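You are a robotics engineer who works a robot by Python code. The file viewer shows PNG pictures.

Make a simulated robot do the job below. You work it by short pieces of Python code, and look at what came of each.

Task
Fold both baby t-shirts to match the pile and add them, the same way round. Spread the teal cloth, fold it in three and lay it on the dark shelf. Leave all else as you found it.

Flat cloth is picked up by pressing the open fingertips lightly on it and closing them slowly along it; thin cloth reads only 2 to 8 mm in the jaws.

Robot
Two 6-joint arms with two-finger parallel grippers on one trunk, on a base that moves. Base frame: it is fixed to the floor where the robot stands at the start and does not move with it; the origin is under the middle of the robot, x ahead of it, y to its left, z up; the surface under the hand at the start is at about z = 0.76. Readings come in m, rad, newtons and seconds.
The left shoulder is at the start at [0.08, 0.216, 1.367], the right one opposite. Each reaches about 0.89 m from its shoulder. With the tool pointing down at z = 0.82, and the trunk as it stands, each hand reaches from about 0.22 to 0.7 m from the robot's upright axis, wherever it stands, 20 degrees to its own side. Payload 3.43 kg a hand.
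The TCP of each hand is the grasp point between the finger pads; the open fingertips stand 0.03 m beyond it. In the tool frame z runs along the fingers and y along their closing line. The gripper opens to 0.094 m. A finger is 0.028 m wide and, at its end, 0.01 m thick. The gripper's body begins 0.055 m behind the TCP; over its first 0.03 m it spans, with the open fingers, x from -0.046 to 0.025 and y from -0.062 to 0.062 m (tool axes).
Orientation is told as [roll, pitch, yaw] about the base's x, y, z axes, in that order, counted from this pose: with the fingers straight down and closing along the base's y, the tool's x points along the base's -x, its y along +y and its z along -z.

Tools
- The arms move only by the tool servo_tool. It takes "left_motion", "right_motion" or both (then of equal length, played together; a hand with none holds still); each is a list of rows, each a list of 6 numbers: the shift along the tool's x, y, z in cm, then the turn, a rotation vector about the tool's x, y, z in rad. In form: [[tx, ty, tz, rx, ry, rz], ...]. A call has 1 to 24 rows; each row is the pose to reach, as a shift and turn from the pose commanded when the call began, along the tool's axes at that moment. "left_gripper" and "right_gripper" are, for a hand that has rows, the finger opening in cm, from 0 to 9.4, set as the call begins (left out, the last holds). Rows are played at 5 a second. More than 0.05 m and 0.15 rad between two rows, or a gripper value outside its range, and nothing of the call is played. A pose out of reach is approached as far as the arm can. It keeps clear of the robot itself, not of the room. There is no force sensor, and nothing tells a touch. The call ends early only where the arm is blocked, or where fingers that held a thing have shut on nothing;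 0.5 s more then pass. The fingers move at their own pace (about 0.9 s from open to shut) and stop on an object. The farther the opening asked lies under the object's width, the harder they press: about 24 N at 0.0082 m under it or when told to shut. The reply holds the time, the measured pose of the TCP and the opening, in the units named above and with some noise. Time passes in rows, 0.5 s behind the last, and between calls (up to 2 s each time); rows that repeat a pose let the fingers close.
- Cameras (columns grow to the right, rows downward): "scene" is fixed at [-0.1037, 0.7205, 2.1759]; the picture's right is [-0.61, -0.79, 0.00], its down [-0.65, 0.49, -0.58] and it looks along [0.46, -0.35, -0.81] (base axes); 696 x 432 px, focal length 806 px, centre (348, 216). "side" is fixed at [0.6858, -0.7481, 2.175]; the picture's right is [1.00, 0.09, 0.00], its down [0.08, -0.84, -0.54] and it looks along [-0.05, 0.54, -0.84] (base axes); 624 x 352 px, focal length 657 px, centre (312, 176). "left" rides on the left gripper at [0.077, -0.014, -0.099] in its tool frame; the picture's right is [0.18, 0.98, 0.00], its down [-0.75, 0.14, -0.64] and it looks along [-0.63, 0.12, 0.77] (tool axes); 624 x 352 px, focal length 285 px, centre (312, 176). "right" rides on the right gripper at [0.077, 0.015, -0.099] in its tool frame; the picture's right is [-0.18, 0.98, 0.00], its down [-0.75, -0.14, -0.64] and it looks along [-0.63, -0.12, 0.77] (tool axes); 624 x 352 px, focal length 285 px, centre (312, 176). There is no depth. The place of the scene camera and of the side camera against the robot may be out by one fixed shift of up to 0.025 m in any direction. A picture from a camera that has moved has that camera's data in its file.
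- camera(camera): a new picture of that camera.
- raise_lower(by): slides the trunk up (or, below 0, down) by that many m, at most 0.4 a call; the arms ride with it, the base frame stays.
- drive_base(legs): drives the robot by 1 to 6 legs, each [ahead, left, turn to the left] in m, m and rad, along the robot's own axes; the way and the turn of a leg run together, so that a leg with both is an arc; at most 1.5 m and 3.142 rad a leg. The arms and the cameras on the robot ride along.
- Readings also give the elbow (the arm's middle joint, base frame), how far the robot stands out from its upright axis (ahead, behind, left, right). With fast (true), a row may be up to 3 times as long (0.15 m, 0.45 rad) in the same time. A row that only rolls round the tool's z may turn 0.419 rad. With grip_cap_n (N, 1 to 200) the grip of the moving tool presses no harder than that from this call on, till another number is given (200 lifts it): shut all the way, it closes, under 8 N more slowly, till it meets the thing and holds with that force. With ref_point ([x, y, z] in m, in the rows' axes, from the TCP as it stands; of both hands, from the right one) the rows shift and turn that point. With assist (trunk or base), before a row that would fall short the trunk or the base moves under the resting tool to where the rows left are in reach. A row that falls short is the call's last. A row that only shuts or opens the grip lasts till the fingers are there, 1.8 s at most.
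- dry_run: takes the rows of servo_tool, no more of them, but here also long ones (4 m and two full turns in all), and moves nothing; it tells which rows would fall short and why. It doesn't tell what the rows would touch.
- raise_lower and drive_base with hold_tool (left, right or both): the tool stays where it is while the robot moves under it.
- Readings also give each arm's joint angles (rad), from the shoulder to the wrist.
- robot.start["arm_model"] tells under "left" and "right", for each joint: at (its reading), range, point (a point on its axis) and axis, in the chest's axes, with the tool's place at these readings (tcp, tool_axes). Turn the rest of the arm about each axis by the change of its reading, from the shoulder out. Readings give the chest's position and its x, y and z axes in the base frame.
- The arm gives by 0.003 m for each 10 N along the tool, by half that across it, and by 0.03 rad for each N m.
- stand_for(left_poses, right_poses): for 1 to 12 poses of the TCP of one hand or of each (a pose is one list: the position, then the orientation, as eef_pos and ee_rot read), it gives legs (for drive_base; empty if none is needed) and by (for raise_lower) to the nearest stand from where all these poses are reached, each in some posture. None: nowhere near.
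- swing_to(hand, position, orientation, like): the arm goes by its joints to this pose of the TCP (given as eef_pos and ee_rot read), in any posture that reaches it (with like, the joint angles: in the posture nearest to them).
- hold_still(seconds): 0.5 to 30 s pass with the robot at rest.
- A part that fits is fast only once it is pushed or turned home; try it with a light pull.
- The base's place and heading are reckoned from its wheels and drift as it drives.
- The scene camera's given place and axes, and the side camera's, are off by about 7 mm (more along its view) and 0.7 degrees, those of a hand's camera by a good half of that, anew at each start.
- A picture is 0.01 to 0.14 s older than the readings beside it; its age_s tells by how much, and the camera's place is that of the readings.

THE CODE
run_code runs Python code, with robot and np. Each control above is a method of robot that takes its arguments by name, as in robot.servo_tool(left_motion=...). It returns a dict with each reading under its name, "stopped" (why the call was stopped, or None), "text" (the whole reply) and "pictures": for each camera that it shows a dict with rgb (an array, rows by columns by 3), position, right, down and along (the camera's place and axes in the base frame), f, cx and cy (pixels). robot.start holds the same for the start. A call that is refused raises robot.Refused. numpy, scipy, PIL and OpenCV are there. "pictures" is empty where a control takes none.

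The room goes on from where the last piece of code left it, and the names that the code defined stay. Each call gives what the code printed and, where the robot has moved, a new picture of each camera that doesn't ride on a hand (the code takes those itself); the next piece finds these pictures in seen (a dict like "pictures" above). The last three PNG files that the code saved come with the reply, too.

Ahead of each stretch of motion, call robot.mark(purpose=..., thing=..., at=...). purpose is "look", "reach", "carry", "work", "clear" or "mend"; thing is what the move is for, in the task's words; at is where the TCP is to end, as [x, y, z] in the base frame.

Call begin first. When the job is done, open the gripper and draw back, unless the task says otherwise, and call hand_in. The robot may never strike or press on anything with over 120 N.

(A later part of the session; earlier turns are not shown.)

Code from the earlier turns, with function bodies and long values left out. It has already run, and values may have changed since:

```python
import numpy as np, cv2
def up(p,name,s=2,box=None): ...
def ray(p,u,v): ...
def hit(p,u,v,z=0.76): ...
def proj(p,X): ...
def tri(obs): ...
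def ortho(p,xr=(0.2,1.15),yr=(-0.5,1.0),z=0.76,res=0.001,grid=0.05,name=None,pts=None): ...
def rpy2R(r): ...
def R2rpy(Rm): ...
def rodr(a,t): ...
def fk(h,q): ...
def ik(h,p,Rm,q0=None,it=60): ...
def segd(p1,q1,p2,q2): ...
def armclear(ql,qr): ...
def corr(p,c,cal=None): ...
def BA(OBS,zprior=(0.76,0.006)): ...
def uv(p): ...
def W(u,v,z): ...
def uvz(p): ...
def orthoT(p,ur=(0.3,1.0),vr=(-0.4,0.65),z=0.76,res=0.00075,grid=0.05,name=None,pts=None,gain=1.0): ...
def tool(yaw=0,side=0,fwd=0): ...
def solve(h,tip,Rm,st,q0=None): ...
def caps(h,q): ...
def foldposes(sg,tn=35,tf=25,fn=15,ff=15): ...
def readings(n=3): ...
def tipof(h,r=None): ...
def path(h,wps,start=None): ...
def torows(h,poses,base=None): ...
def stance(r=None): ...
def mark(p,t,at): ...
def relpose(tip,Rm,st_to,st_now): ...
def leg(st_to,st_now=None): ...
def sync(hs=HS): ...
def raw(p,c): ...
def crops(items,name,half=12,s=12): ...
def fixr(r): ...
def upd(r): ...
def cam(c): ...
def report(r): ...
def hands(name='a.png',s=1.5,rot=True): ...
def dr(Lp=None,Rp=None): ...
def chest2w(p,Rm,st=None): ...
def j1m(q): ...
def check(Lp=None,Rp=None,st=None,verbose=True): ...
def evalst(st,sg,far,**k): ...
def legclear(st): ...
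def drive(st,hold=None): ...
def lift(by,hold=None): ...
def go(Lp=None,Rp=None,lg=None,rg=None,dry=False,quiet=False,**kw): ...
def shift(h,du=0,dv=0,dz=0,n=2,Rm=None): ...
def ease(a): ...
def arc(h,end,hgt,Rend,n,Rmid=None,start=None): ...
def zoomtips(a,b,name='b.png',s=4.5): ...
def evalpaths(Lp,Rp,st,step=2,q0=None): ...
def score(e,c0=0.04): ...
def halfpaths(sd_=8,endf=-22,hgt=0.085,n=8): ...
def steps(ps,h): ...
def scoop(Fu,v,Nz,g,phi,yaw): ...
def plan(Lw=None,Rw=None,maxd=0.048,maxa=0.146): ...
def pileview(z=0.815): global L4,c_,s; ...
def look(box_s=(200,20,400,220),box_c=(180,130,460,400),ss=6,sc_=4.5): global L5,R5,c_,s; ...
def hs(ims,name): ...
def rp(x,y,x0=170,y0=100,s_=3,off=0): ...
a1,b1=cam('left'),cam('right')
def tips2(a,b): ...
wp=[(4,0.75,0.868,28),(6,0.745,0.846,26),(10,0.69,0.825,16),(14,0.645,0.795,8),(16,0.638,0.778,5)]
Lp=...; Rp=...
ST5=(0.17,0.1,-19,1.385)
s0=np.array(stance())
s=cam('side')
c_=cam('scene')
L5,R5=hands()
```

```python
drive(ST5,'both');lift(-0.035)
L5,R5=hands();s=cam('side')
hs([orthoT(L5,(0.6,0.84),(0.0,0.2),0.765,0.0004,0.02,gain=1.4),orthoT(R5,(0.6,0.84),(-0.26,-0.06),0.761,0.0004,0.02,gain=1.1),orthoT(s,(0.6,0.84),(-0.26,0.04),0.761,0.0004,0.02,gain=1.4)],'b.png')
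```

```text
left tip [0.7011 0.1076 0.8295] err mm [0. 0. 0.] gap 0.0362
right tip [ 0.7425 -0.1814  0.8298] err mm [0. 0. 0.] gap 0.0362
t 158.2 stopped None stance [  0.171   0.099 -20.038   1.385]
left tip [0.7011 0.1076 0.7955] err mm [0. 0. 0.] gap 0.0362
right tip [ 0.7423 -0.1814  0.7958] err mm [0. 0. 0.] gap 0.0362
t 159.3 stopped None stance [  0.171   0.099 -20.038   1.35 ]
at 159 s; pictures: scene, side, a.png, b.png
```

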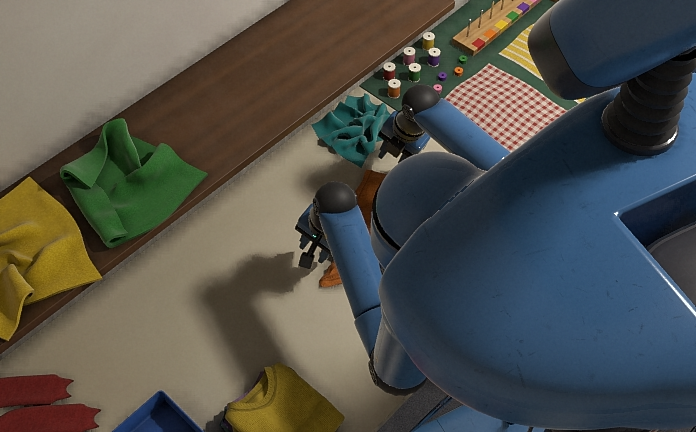

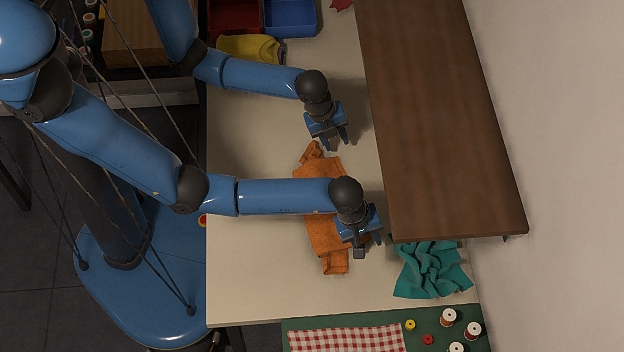

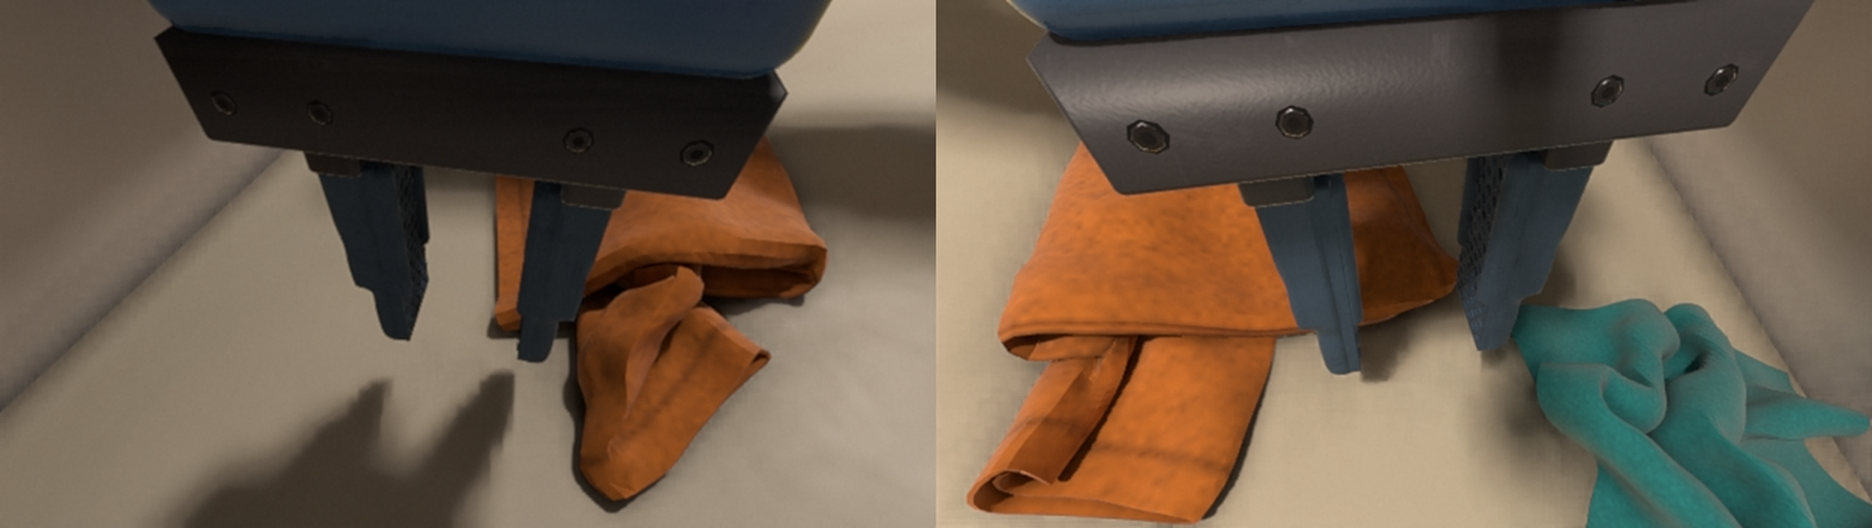

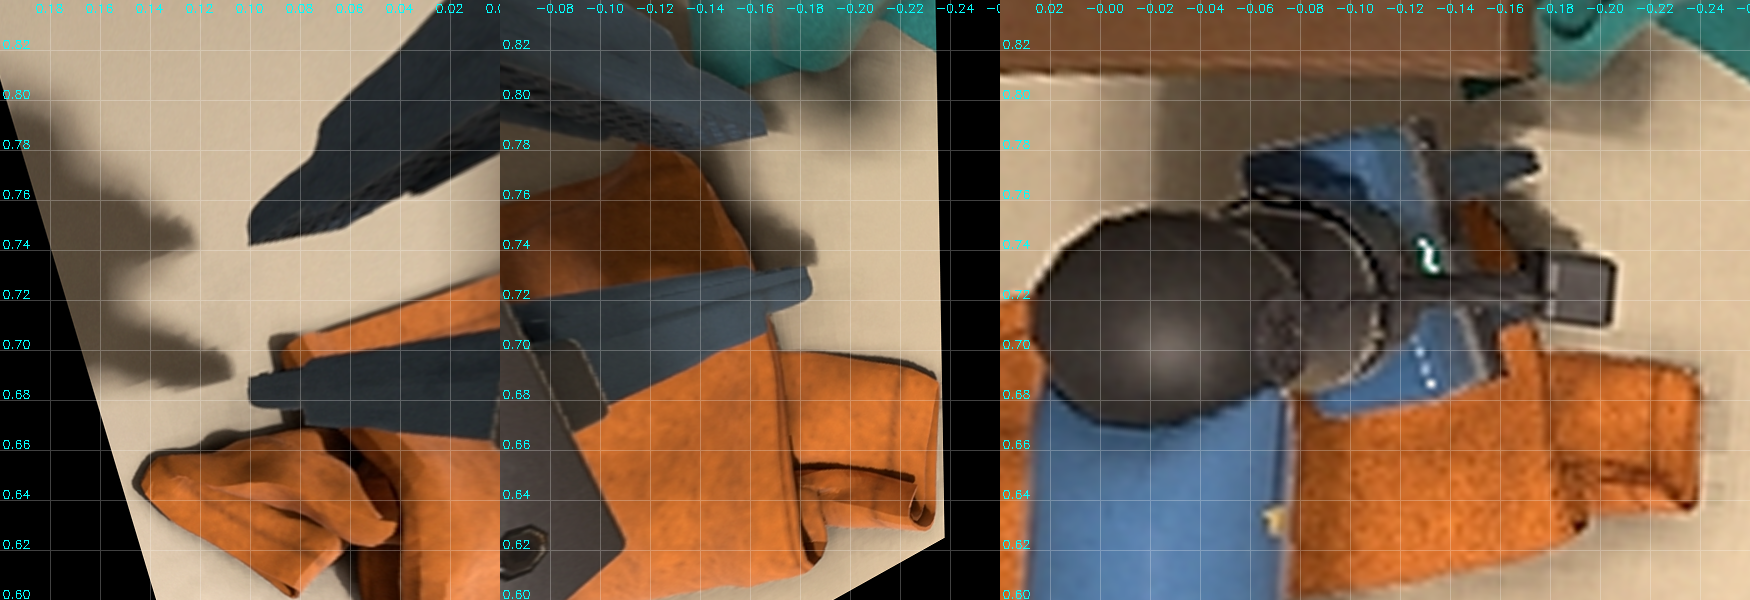

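```python
gl=(W(0.7015,0.063,0.7605),tool(-73,0,-3));gr=(W(0.760,-0.126,0.7605),tool(105,0,-3))
Lp,Rp=plan([(3,W(0.702,0.07,0.797),tool(-75,0,4)),(7,*gl)],[(3,W(0.757,-0.135,0.803),tool(104,0,4)),(7,*gr)])
o=check(Lp,Rp)
r=go(Lp,Rp,lg=3.6,rg=4.0)
a1,b1=cam('left'),cam('right')
up(tips2(a1,b1),'a.png',2.8)
```

```text
ik bad [(5, np.float64(0.012)), (6, np.float64(0.016))] | arm clear 6 (np.float64(0.097), 'body', 'body') | shelf 0.039 | end q [-0.14  0.26  0.    1.39  0.02 -1.69 -0.78] [-0.36  0.83  0.    0.43  0.   -1.32 -1.83]
   chest margin L 0.77 R 0.44 max|j6| 1.74 1.46 min elbow 1.39 0.31
Traceback (most recent call last):
  File "code80", line 5, in <module>
    r=go(Lp,Rp,lg=3.6,rg=4.0)
  File "code25", line 22, in go
    if 'every row' not in tx: raise RuntimeError(tx)
                              ^^^^^^^^^^^^^^^^^^^^^^
RuntimeError: right hand would fall short: row 6, 7 (row 6: the arm is stretched; short by 0.008 m and 0.017 rad; the last pose is in reach with the trunk moved by -0.15 m; with assist the robot looks for a place from which the rows are in reach)
at 159 s; pictures: scene, side
```

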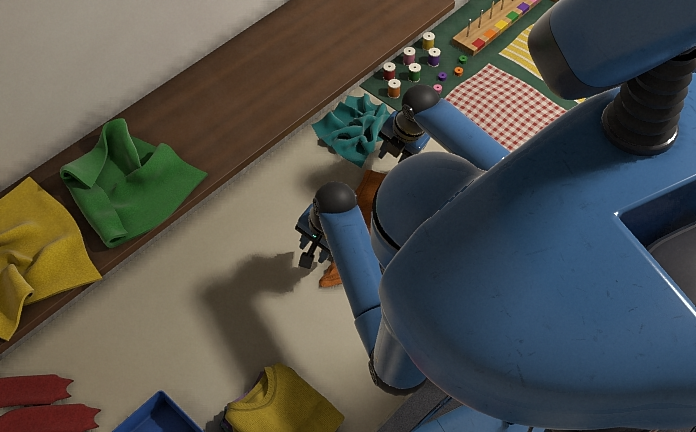

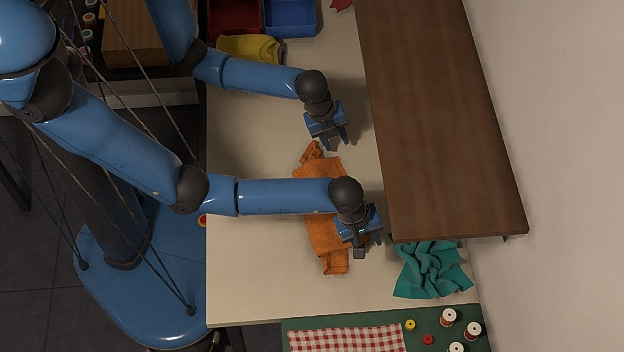

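```python
gr=(W(0.760,-0.126,0.7605),tool(105,0,3))
Lp,Rp=plan([(3,W(0.702,0.07,0.797),tool(-75,0,4)),(7,*gl)],[(3,W(0.757,-0.135,0.803),tool(104,0,8)),(7,*gr)])
o=check(Lp,Rp)
r=go(Lp,Rp,lg=3.6,rg=4.0)
a1,b1=cam('left'),cam('right')
up(tips2(a1,b1),'a.png',2.8)
```

```text
ik bad [] | arm clear 6 (np.float64(0.097), 'body', 'body') | shelf 0.042 | end q [-0.14  0.26  0.    1.39  0.02 -1.69 -0.78] [-0.36  0.78  0.    0.52 -0.   -1.24 -1.82]
   chest margin L 0.77 R 0.45 max|j6| 1.74 1.44 min elbow 1.39 0.52
left tip [0.7005 0.063  0.762 ] err mm [-1.   0.   1.5] gap 0.036
right tip [ 0.76   -0.1256  0.7633] err mm [0.  0.4 2.8] gap 0.04
t 161.0 stopped None stance [  0.169   0.1   -20.038   1.35 ]
at 161 s; pictures: scene, side, a.png
```

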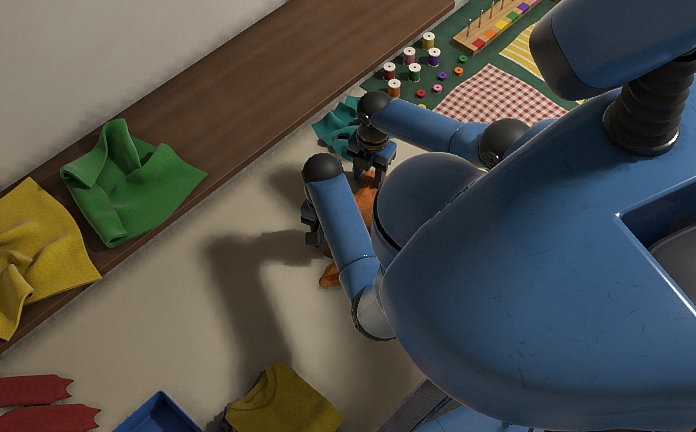

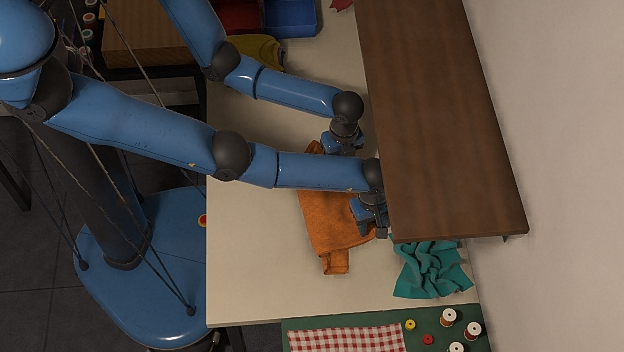

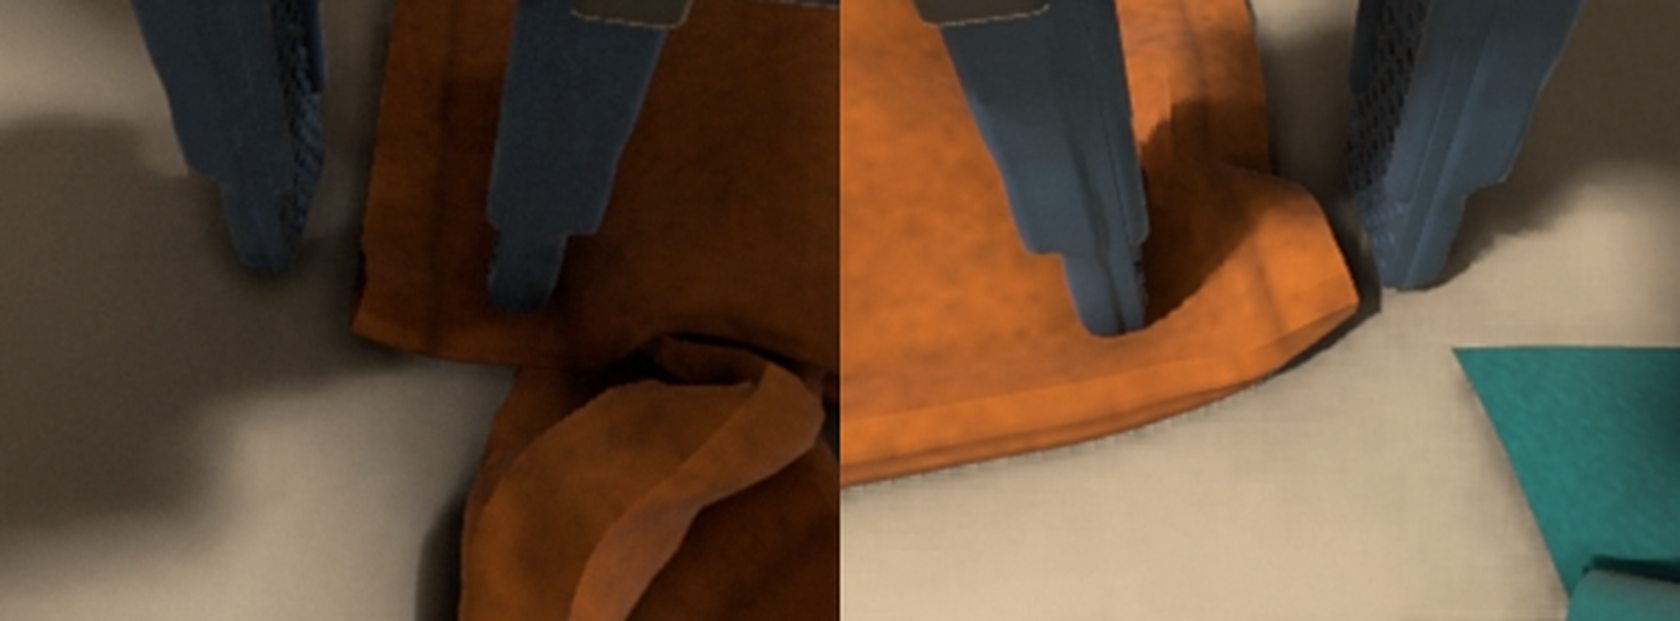

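```python
n_=np.array([-0.96,-0.28])
r=go(shift('left',*(0.008*n_),0,1),shift('right',*(0.010*n_),0,1),lg=1.9,rg=2.0,quiet=True)
r=go(shift('left',*(0.006*n_),0.0005,1),shift('right',*(0.007*n_),0.0005,1),lg=0,rg=0)
wp=[(3,0.10,0.81),(8,0.42,0.875),(12,0.75,0.86),(16,1.0,0.795)]
pl,pr=uvz(tipof('left')[0]),uvz(tipof('right')[0])
el,er=np.array([0.45,0.062]),np.array([0.45,-0.160])
Lp,Rp=plan([(k,W(*(pl[:2]+(el-pl[:2])*a),z),tool(-73-17*a,0,5+20*a)) for k,a,z in wp],[(k,W(*(pr[:2]+(er-pr[:2])*a),z),tool(105-15*a,0,10+15*a)) for k,a,z in wp])
o=check(Lp,Rp);print([round(float(np.linalg.norm(a[0]-b[0])),3) for a,b in zip(Lp,Rp)])
mark('work','orange baby t-shirt, unfold the hem',W(0.44,0.062,0.82))
r=go(Lp,Rp)
look((210,110,390,290),(270,140,470,340),7,6)
```

```text
left tip [0.6874 0.0586 0.7625] err mm [-0.7 -0.5  1.5] gap 0.003
right tip [ 0.7439 -0.1306  0.7623] err mm [0.2 0.2 1.3] gap 0.004
t 163.0 stopped None stance [  0.17    0.099 -20.038   1.35 ]
ik bad [] | arm clear 0 (np.float64(0.098), 'body', 'body') | shelf 0.065 | end q [-1.07 -0.39  0.    2.1  -0.43 -1.63 -0.19] [-0.19 -0.49  0.    2.16  0.07 -1.24 -1.74]
   chest margin L -0.02 R 0.48 max|j6| 1.89 1.74 min elbow 1.50 0.87
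[0.198, 0.199, 0.199, 0.2, 0.201, 0.203, 0.204, 0.206, 0.208, 0.21, 0.212, 0.214, 0.217, 0.219, 0.221, 0.222]
left tip [0.4495 0.062  0.7942] err mm [-0.5 -0.  -0.8] gap 0.003
right tip [ 0.4495 -0.1589  0.7939] err mm [-0.5  1.1 -1.1] gap 0.0037
t 166.7 stopped None stance [  0.171   0.099 -20.032   1.35 ]
at 167 s; pictures: scene, side, a.png, b.png, c.png
```

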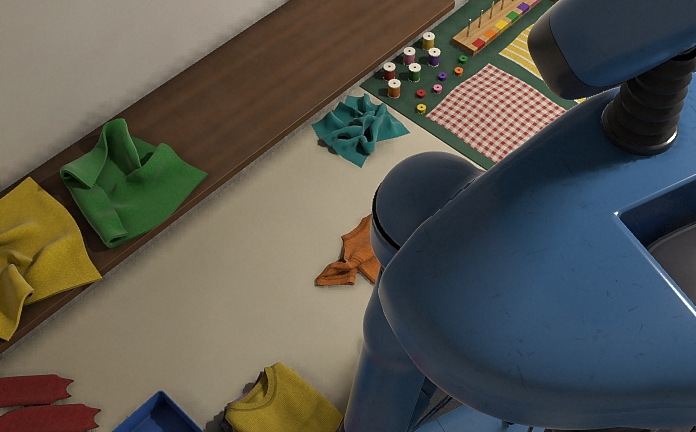

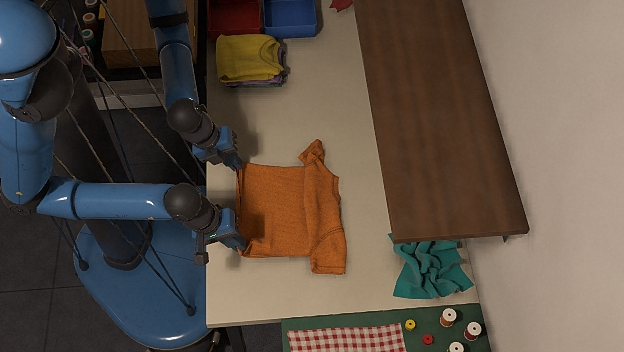

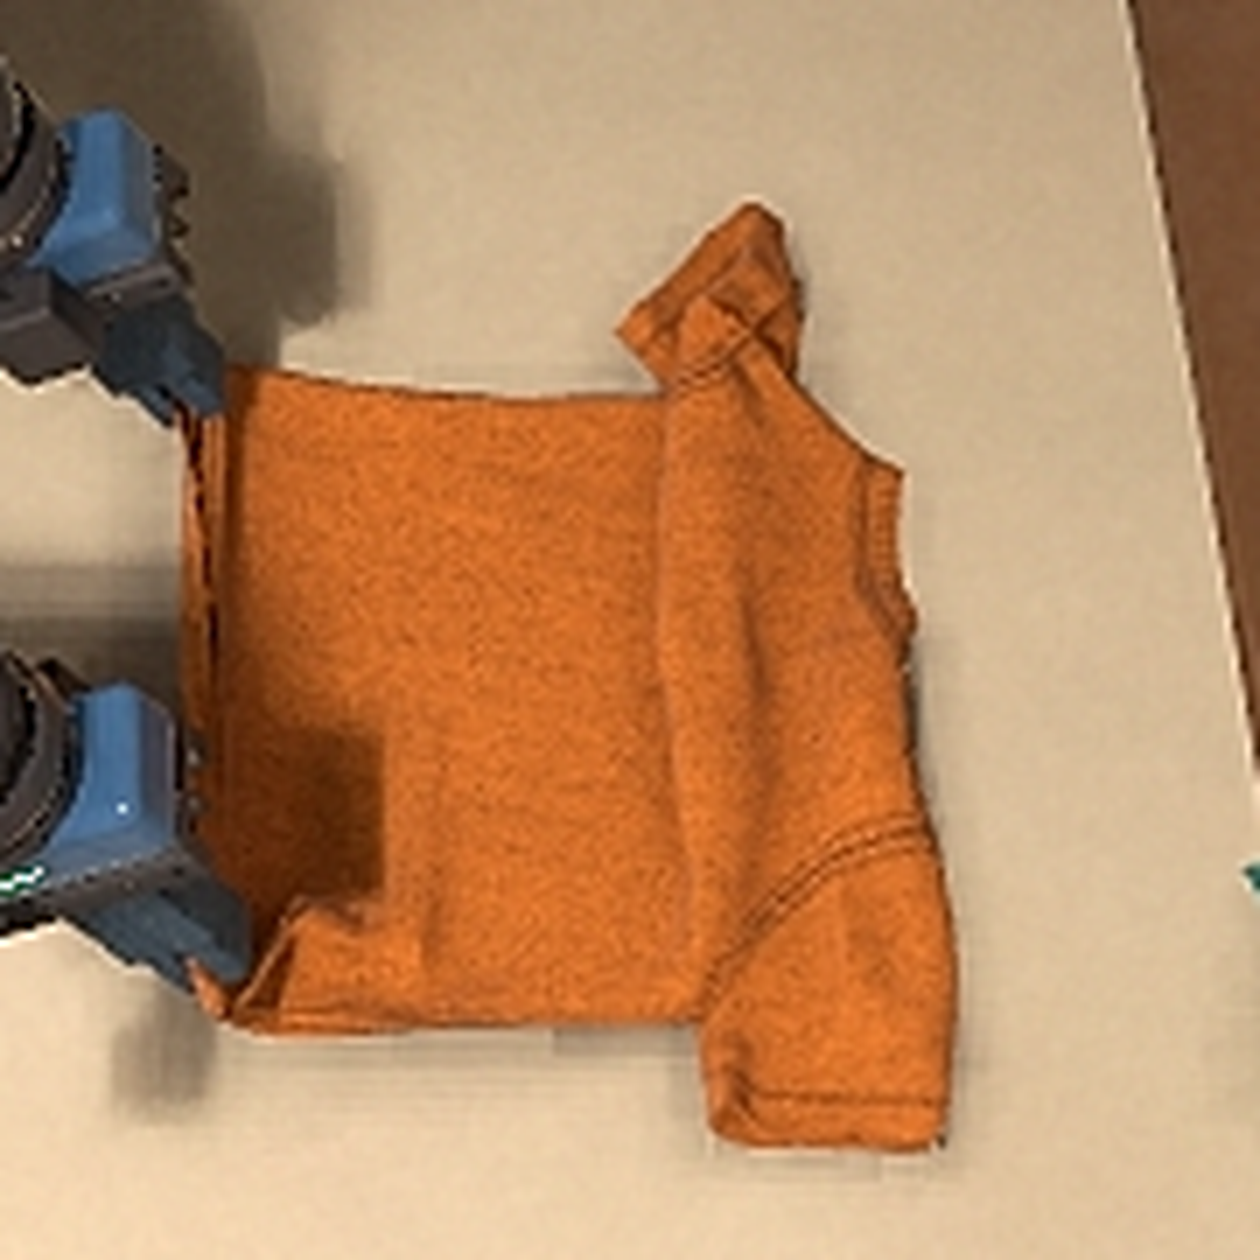

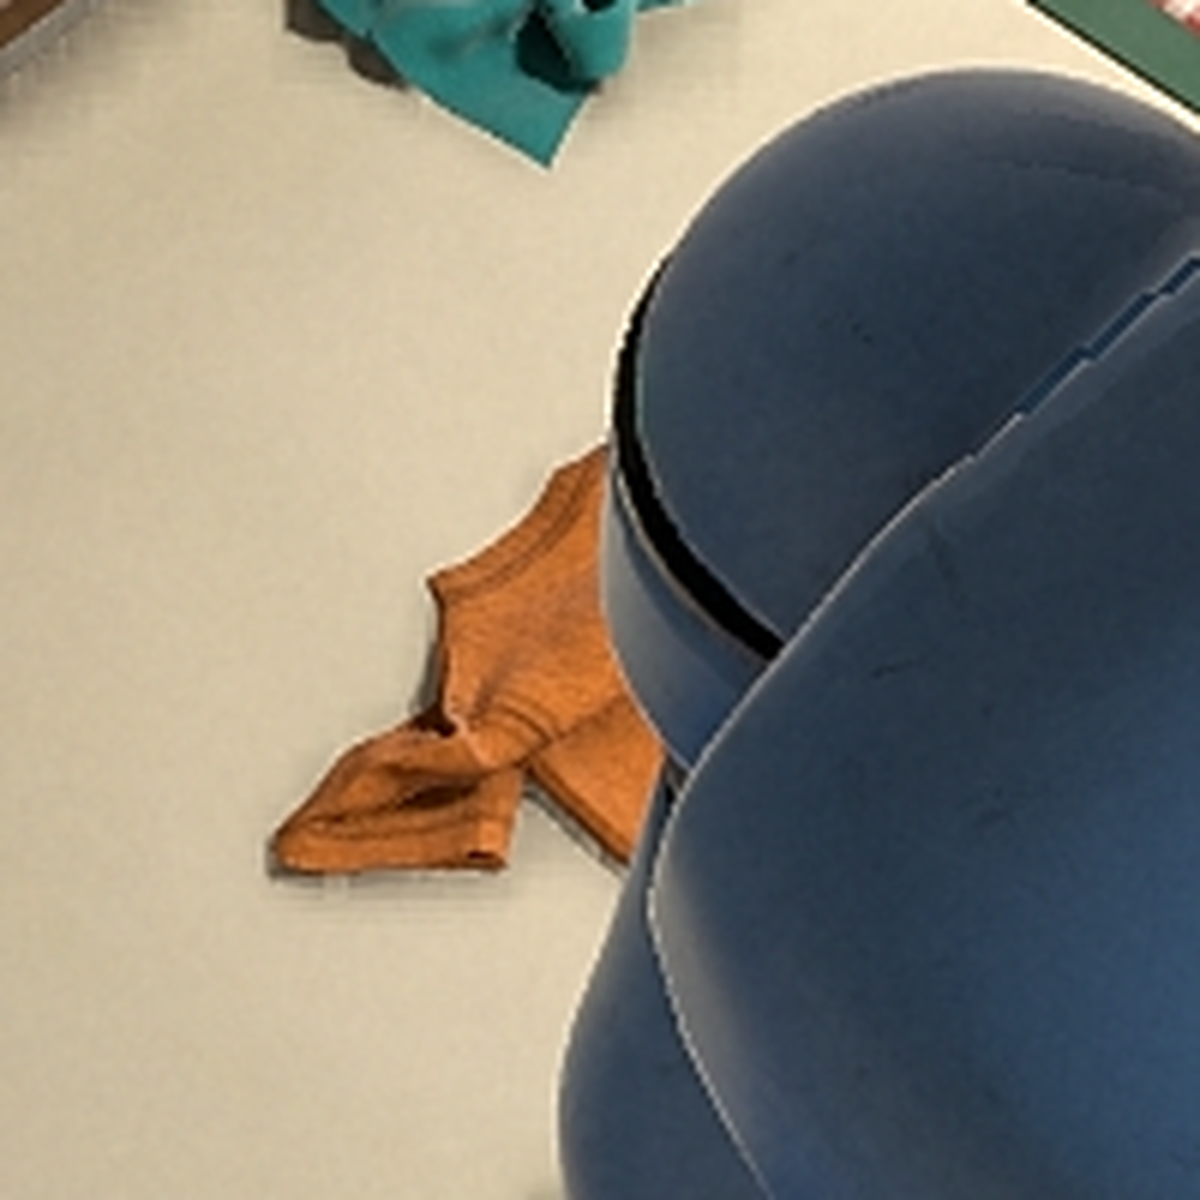

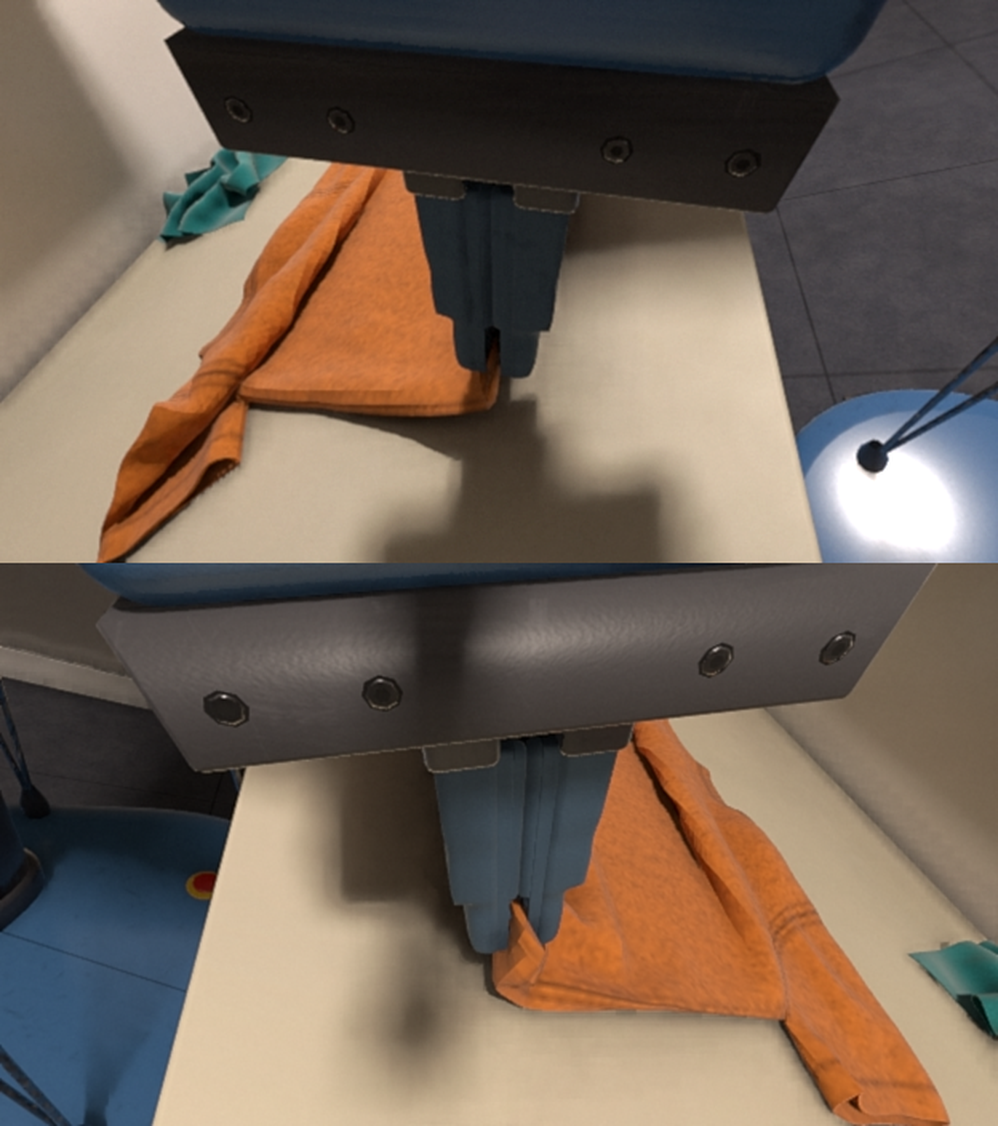

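```python
import inspect
print(stance())
print(tipof('left'),tipof('right'))
look()
```

```text
(np.float64(0.17091778523342088), np.float64(0.09930329559151145), np.float64(-20.032209152086562), np.float64(1.3495))
(array([0.4323973 , 0.13919976, 0.795     ]), array([[-1.73648178e-01,  8.92538935e-01,  4.16197741e-01],
       [ 9.84807753e-01,  1.57378696e-01,  7.33868910e-02],
       [-1.11022302e-16,  4.22618262e-01, -9.06307787e-01]])) (array([ 0.4709472 , -0.07942756,  0.795     ]), array([[ 1.73648178e-01, -8.92538935e-01,  4.16197741e-01],
       [-9.84807753e-01, -1.57378696e-01,  7.33868910e-02],
       [-5.55111512e-17, -4.22618262e-01, -9.06307787e-01]]))
at 167 s; pictures: a.png, b.png, c.png
```

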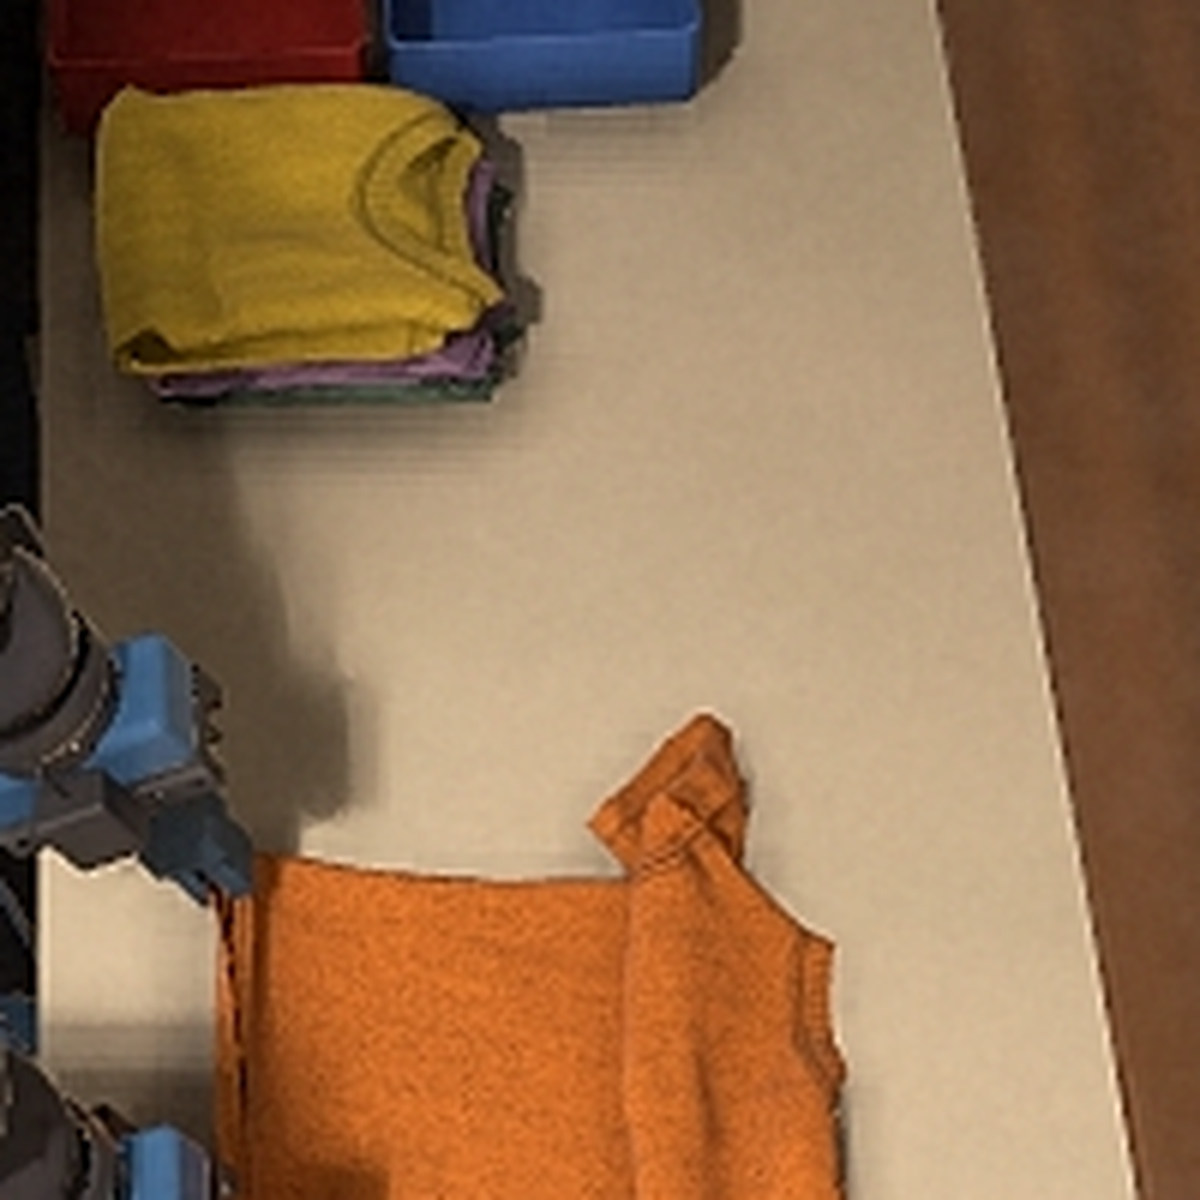

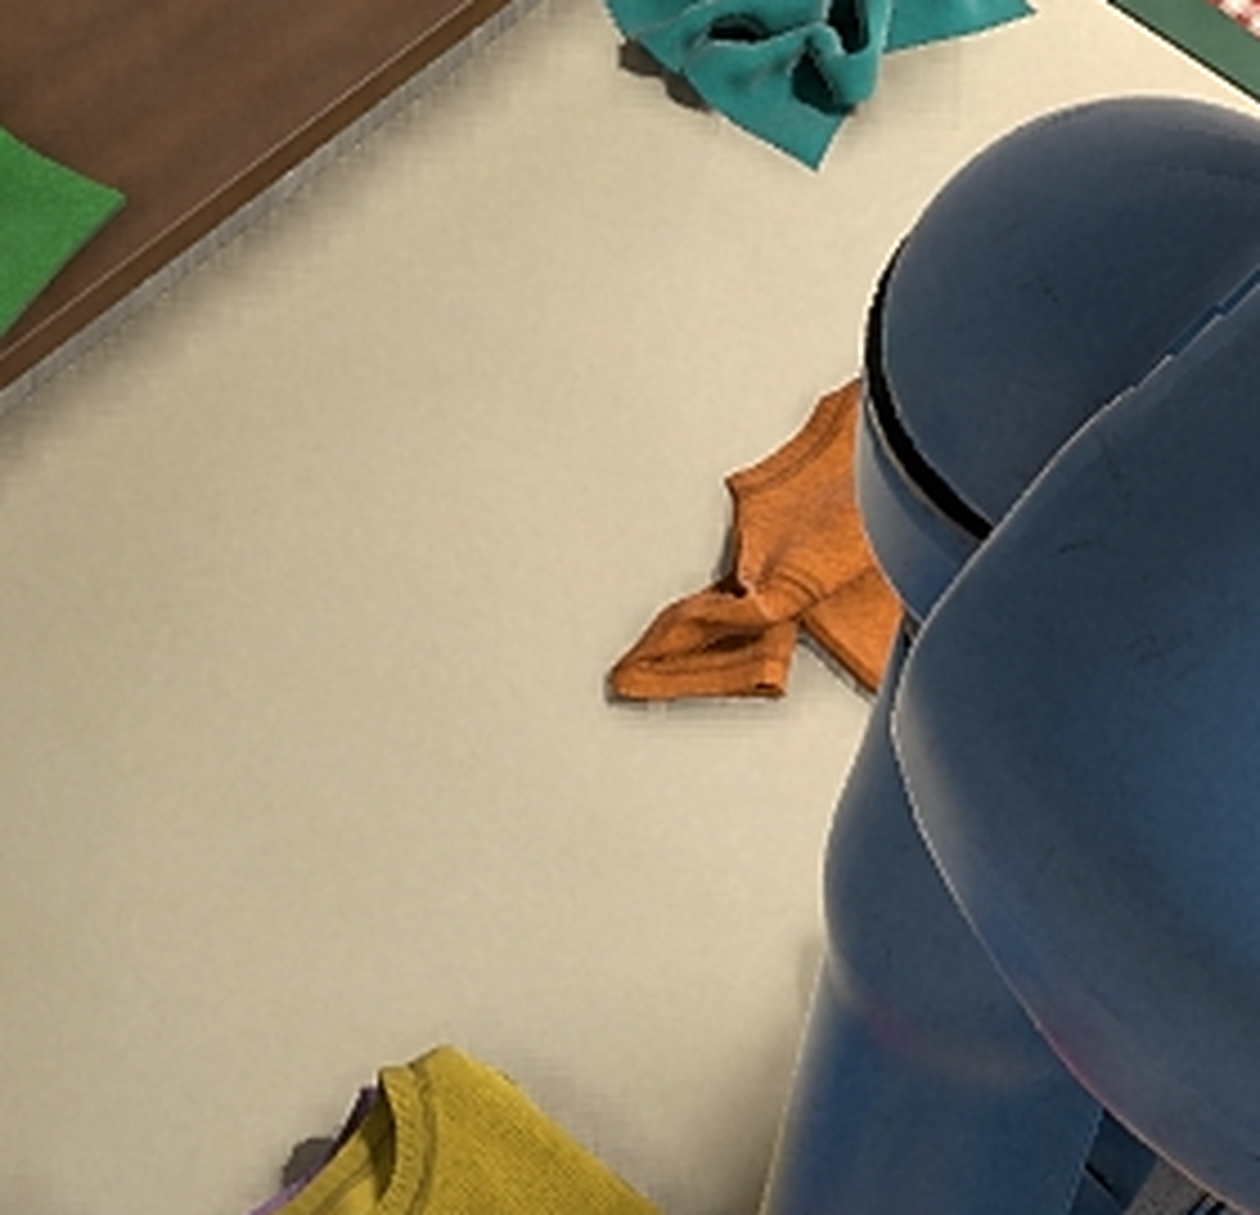

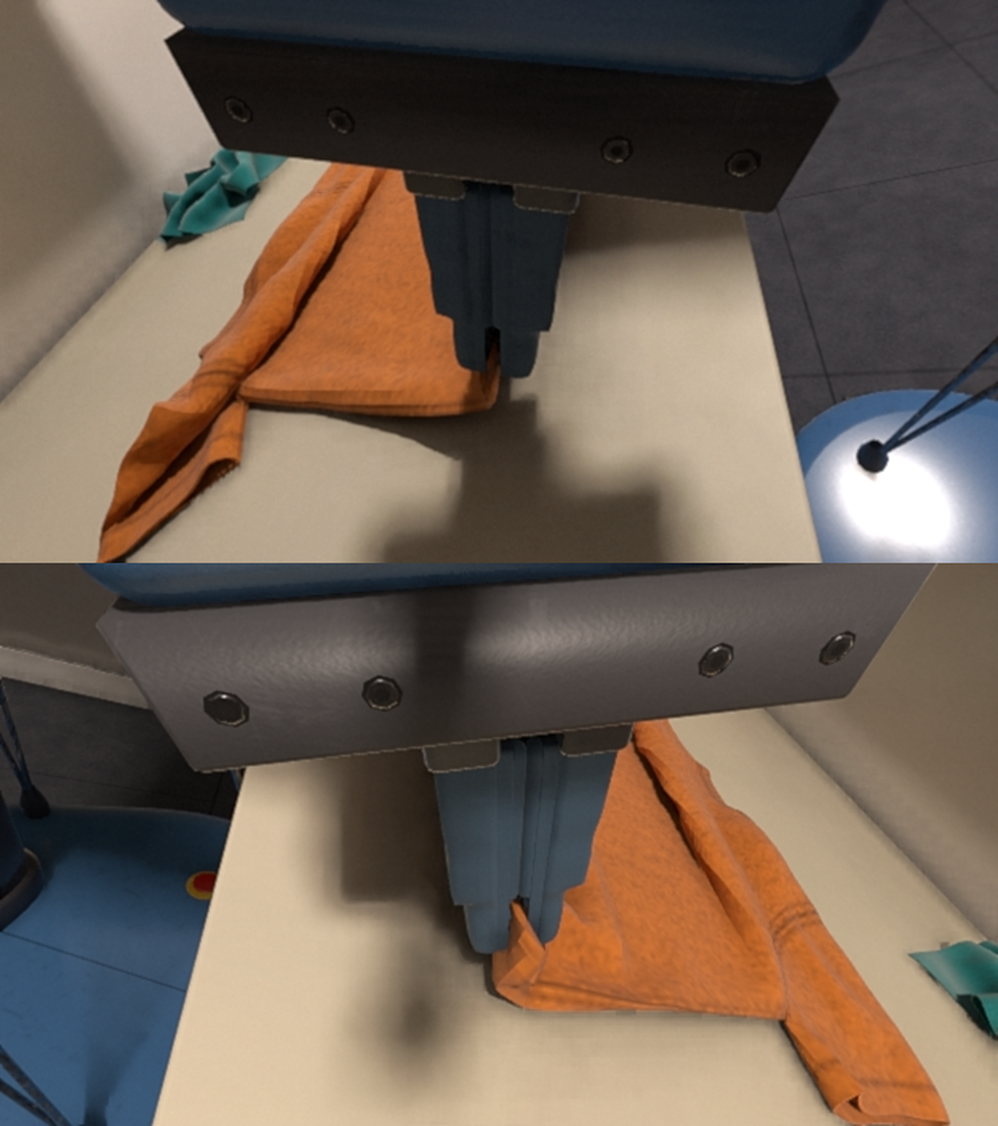

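```python
import types
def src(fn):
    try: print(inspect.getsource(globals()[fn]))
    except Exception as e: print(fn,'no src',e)
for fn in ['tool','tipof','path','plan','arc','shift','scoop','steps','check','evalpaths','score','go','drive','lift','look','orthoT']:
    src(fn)
im=orthoT(s,ur=(0.35,0.85),vr=(-0.34,0.25),z=0.768,res=0.0005)
print(type(im))
hs([im],'a.png')
```

```text
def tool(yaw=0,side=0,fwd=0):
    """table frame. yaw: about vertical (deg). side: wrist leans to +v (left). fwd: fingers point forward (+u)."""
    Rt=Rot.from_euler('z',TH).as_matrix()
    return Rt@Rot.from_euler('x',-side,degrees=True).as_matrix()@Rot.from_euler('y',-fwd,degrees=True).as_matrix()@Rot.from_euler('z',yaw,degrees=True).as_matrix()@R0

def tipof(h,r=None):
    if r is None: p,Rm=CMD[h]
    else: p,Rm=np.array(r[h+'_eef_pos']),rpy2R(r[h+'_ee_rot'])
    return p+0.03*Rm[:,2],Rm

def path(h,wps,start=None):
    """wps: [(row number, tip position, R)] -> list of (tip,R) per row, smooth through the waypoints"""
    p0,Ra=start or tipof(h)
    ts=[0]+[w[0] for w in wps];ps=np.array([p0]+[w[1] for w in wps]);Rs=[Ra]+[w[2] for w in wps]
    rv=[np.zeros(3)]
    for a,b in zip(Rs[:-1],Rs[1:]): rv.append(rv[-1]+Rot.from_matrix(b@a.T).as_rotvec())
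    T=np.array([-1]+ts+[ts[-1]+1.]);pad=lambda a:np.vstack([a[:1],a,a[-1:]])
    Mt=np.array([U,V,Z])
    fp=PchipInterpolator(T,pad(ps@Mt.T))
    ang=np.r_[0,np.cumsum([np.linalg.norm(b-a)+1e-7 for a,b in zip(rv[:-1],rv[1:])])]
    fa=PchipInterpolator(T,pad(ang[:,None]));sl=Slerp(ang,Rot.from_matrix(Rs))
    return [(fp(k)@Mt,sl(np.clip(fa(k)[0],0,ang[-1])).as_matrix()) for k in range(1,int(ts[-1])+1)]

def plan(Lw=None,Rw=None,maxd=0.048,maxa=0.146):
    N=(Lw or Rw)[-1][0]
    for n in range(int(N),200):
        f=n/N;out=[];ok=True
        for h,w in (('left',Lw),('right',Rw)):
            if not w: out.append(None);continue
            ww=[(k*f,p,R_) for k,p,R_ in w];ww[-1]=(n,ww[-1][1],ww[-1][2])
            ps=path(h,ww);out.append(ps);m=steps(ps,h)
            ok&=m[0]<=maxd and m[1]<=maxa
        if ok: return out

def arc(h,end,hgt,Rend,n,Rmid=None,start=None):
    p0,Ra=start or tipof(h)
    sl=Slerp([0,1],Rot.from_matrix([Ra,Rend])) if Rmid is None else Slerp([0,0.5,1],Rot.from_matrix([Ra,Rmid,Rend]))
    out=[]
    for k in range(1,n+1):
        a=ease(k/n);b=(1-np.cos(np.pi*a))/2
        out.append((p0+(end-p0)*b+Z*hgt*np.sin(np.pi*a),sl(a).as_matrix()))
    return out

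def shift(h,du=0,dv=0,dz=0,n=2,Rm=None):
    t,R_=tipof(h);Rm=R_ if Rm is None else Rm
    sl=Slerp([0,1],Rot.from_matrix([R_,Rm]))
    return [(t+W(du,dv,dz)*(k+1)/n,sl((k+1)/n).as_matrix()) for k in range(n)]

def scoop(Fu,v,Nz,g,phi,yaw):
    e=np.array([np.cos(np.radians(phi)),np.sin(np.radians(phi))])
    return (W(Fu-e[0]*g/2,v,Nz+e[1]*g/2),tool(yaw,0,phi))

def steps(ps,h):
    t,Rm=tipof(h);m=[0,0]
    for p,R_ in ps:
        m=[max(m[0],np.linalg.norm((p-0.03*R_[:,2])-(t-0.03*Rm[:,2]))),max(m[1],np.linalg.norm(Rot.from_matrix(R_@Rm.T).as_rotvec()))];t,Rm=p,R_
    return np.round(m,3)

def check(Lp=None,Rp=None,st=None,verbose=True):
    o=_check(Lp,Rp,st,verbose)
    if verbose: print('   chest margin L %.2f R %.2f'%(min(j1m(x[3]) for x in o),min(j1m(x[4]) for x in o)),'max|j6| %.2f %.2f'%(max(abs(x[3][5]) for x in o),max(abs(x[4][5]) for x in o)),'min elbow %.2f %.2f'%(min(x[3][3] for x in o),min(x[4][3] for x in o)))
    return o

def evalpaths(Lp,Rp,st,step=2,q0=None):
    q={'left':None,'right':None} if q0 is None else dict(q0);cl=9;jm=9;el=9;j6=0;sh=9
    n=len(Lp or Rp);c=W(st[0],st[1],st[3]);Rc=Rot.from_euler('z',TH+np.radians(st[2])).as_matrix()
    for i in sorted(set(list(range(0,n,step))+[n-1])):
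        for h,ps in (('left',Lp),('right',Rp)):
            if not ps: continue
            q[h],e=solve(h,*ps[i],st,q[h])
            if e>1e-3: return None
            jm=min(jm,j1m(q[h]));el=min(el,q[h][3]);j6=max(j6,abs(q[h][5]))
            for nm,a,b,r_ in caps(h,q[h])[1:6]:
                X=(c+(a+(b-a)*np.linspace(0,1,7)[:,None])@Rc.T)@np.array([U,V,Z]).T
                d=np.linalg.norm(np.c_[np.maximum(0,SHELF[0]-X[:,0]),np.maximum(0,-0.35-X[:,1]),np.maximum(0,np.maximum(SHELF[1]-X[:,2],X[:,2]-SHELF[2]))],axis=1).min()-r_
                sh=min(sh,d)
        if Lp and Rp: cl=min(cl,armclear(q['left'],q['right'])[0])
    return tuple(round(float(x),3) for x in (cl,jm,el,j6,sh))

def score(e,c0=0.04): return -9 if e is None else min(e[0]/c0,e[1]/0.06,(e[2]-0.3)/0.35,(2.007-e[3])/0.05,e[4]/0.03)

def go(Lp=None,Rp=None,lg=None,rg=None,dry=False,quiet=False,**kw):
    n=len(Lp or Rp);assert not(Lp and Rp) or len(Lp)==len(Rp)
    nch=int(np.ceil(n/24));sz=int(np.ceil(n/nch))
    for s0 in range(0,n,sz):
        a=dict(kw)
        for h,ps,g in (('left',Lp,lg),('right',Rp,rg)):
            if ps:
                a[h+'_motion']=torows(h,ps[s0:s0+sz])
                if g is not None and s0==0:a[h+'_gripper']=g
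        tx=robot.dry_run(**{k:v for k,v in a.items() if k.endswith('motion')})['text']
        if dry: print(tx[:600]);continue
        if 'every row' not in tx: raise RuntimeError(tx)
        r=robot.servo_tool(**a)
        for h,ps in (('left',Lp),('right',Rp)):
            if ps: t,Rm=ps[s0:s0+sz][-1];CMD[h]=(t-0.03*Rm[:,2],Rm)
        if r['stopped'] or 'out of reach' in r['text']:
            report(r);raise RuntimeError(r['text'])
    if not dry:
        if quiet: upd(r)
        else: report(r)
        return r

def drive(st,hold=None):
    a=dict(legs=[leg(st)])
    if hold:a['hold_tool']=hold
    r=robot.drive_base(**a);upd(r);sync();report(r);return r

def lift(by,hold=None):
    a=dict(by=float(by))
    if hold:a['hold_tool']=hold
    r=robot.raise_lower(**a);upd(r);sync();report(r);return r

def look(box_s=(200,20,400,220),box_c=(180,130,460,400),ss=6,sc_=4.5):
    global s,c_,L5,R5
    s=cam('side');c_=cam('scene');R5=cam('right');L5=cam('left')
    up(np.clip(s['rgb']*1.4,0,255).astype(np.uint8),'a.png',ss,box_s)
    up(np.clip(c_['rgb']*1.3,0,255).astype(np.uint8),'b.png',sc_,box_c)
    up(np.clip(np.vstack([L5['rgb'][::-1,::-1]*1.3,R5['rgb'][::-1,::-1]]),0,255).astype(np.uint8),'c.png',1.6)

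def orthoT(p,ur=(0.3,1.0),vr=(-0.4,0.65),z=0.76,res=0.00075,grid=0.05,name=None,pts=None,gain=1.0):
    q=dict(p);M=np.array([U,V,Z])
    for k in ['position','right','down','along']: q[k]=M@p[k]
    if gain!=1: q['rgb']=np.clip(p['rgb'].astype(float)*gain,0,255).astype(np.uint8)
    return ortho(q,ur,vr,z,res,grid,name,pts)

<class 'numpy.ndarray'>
at 167 s; pictures: a.png
```

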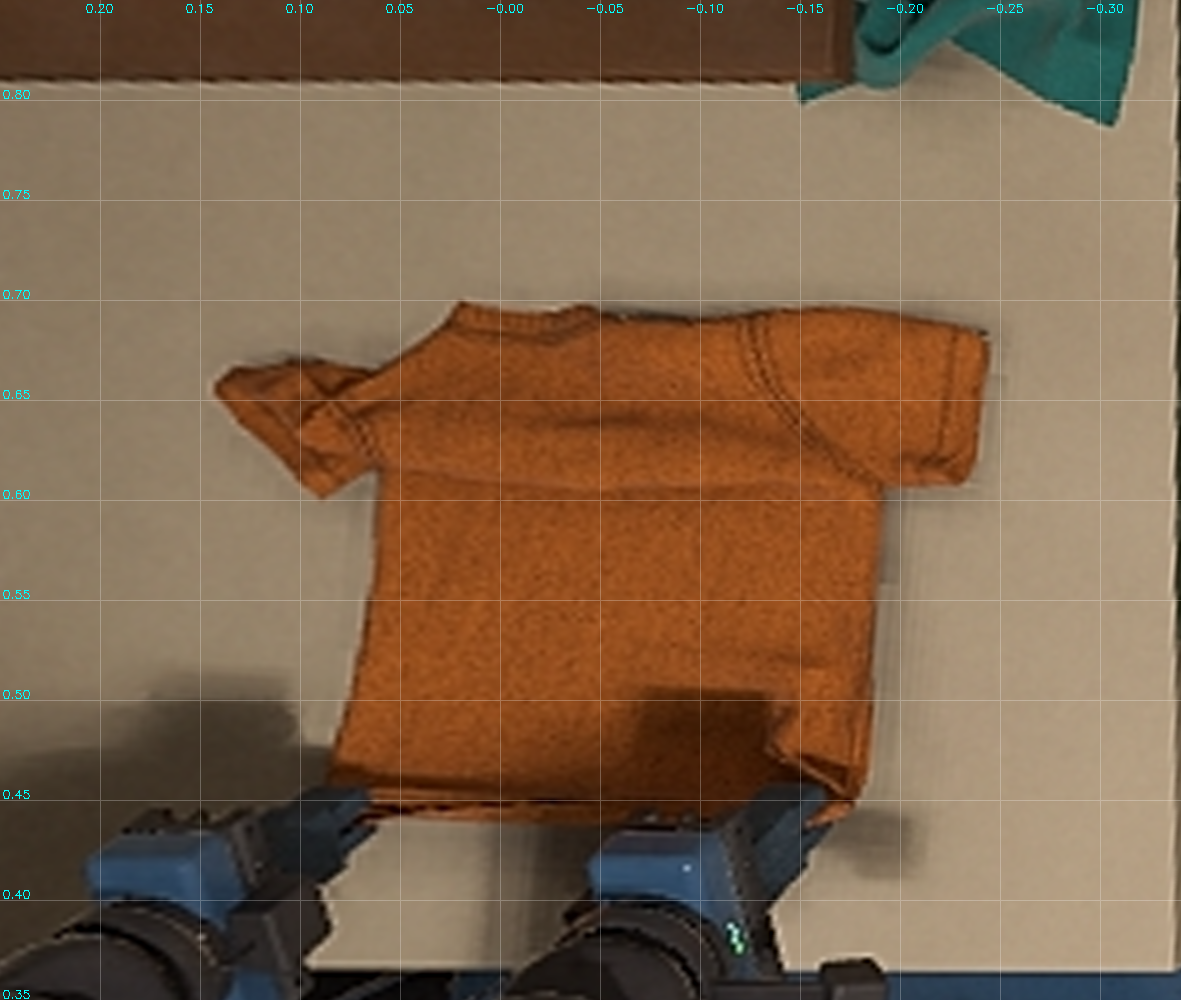

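```python
st=stance()
Lw=[(2,W(0.441,0.062,0.773),tool(-90,0,17))]
Rw=[(2,W(0.441,-0.161,0.773),tool(90,0,17))]
Lp,Rp=plan(Lw,Rw);print(len(Lp),evalpaths(Lp,Rp,st,1))
sL=(Lp[-1][0],Lp[-1][1]);sR=(Rp[-1][0],Rp[-1][1])
L2=path('left',[(2,W(0.438,0.062,0.773),tool(-90,0,12)),(6,W(0.395,0.062,0.771),tool(-90,0,0)),(9,W(0.39,0.065,0.81),tool(-90,0,0))],sL)
R2=path('right',[(2,W(0.438,-0.161,0.773),tool(90,0,12)),(6,W(0.395,-0.161,0.771),tool(90,0,0)),(9,W(0.39,-0.161,0.81),tool(90,0,0))],sR)
print(evalpaths(L2,R2,st,1))
for yl,yr in [(-47,90),(-55,90),(-60,70)]:
  for pl,pr in [((0.668,0.033,0.76),(0.68,-0.13,0.76)),((0.745,0.015,0.785),(0.715,-0.156,0.785))]:
    for f in [0,15,30]:
        print(yl,yr,pl,f,evalpaths([(W(*pl),tool(yl,0,f))],[(W(*pr),tool(yr,0,f))],st,1))
im=orthoT(c_,ur=(0.55,0.78),vr=(-0.1,0.2),z=0.768,res=0.0003,grid=0.02,gain=1.3)
im2=orthoT(s,ur=(0.55,0.78),vr=(-0.1,0.2),z=0.768,res=0.0003,grid=0.02,gain=1.3)
hs([im,im2],'a.png')
```

```text
2 (0.126, 0.022, 2.063, 1.62, 0.335)
(0.127, 0.099, 2.066, 1.834, 0.318)
-47 90 (0.668, 0.033, 0.76) 0 (0.046, 0.516, 1.094, 1.669, 0.096)
-47 90 (0.668, 0.033, 0.76) 15 (0.046, 0.565, 1.361, 1.477, 0.138)
-47 90 (0.668, 0.033, 0.76) 30 (0.046, 0.583, 1.498, 1.261, 0.195)
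-47 90 (0.745, 0.015, 0.785) 0 (0.054, 0.534, 0.974, 1.648, 0.056)
-47 90 (0.745, 0.015, 0.785) 15 (0.054, 0.592, 1.285, 1.484, 0.079)
-47 90 (0.745, 0.015, 0.785) 30 (0.055, 0.619, 1.45, 1.269, 0.131)
-55 90 (0.668, 0.033, 0.76) 0 (0.049, 0.516, 1.094, 1.669, 0.096)
-55 90 (0.668, 0.033, 0.76) 15 (0.049, 0.565, 1.361, 1.477, 0.138)
-55 90 (0.668, 0.033, 0.76) 30 (0.049, 0.583, 1.498, 1.261, 0.195)
-55 90 (0.745, 0.015, 0.785) 0 (0.057, 0.534, 0.974, 1.649, 0.056)
-55 90 (0.745, 0.015, 0.785) 15 (0.057, 0.592, 1.285, 1.484, 0.079)
-55 90 (0.745, 0.015, 0.785) 30 (0.058, 0.619, 1.45, 1.269, 0.131)
-60 70 (0.668, 0.033, 0.76) 0 (0.04, 0.516, 1.094, 1.669, 0.096)
-60 70 (0.668, 0.033, 0.76) 15 (0.04, 0.565, 1.361, 1.477, 0.138)
-60 70 (0.668, 0.033, 0.76) 30 (0.04, 0.583, 1.498, 1.261, 0.195)
-60 70 (0.745, 0.015, 0.785) 0 (0.052, 0.534, 0.975, 1.649, 0.056)
-60 70 (0.745, 0.015, 0.785) 15 (0.052, 0.592, 1.285, 1.484, 0.079)
-60 70 (0.745, 0.015, 0.785) 30 (0.052, 0.619, 1.451, 1.269, 0.131)
at 167 s; pictures: none, as the robot has not moved
```

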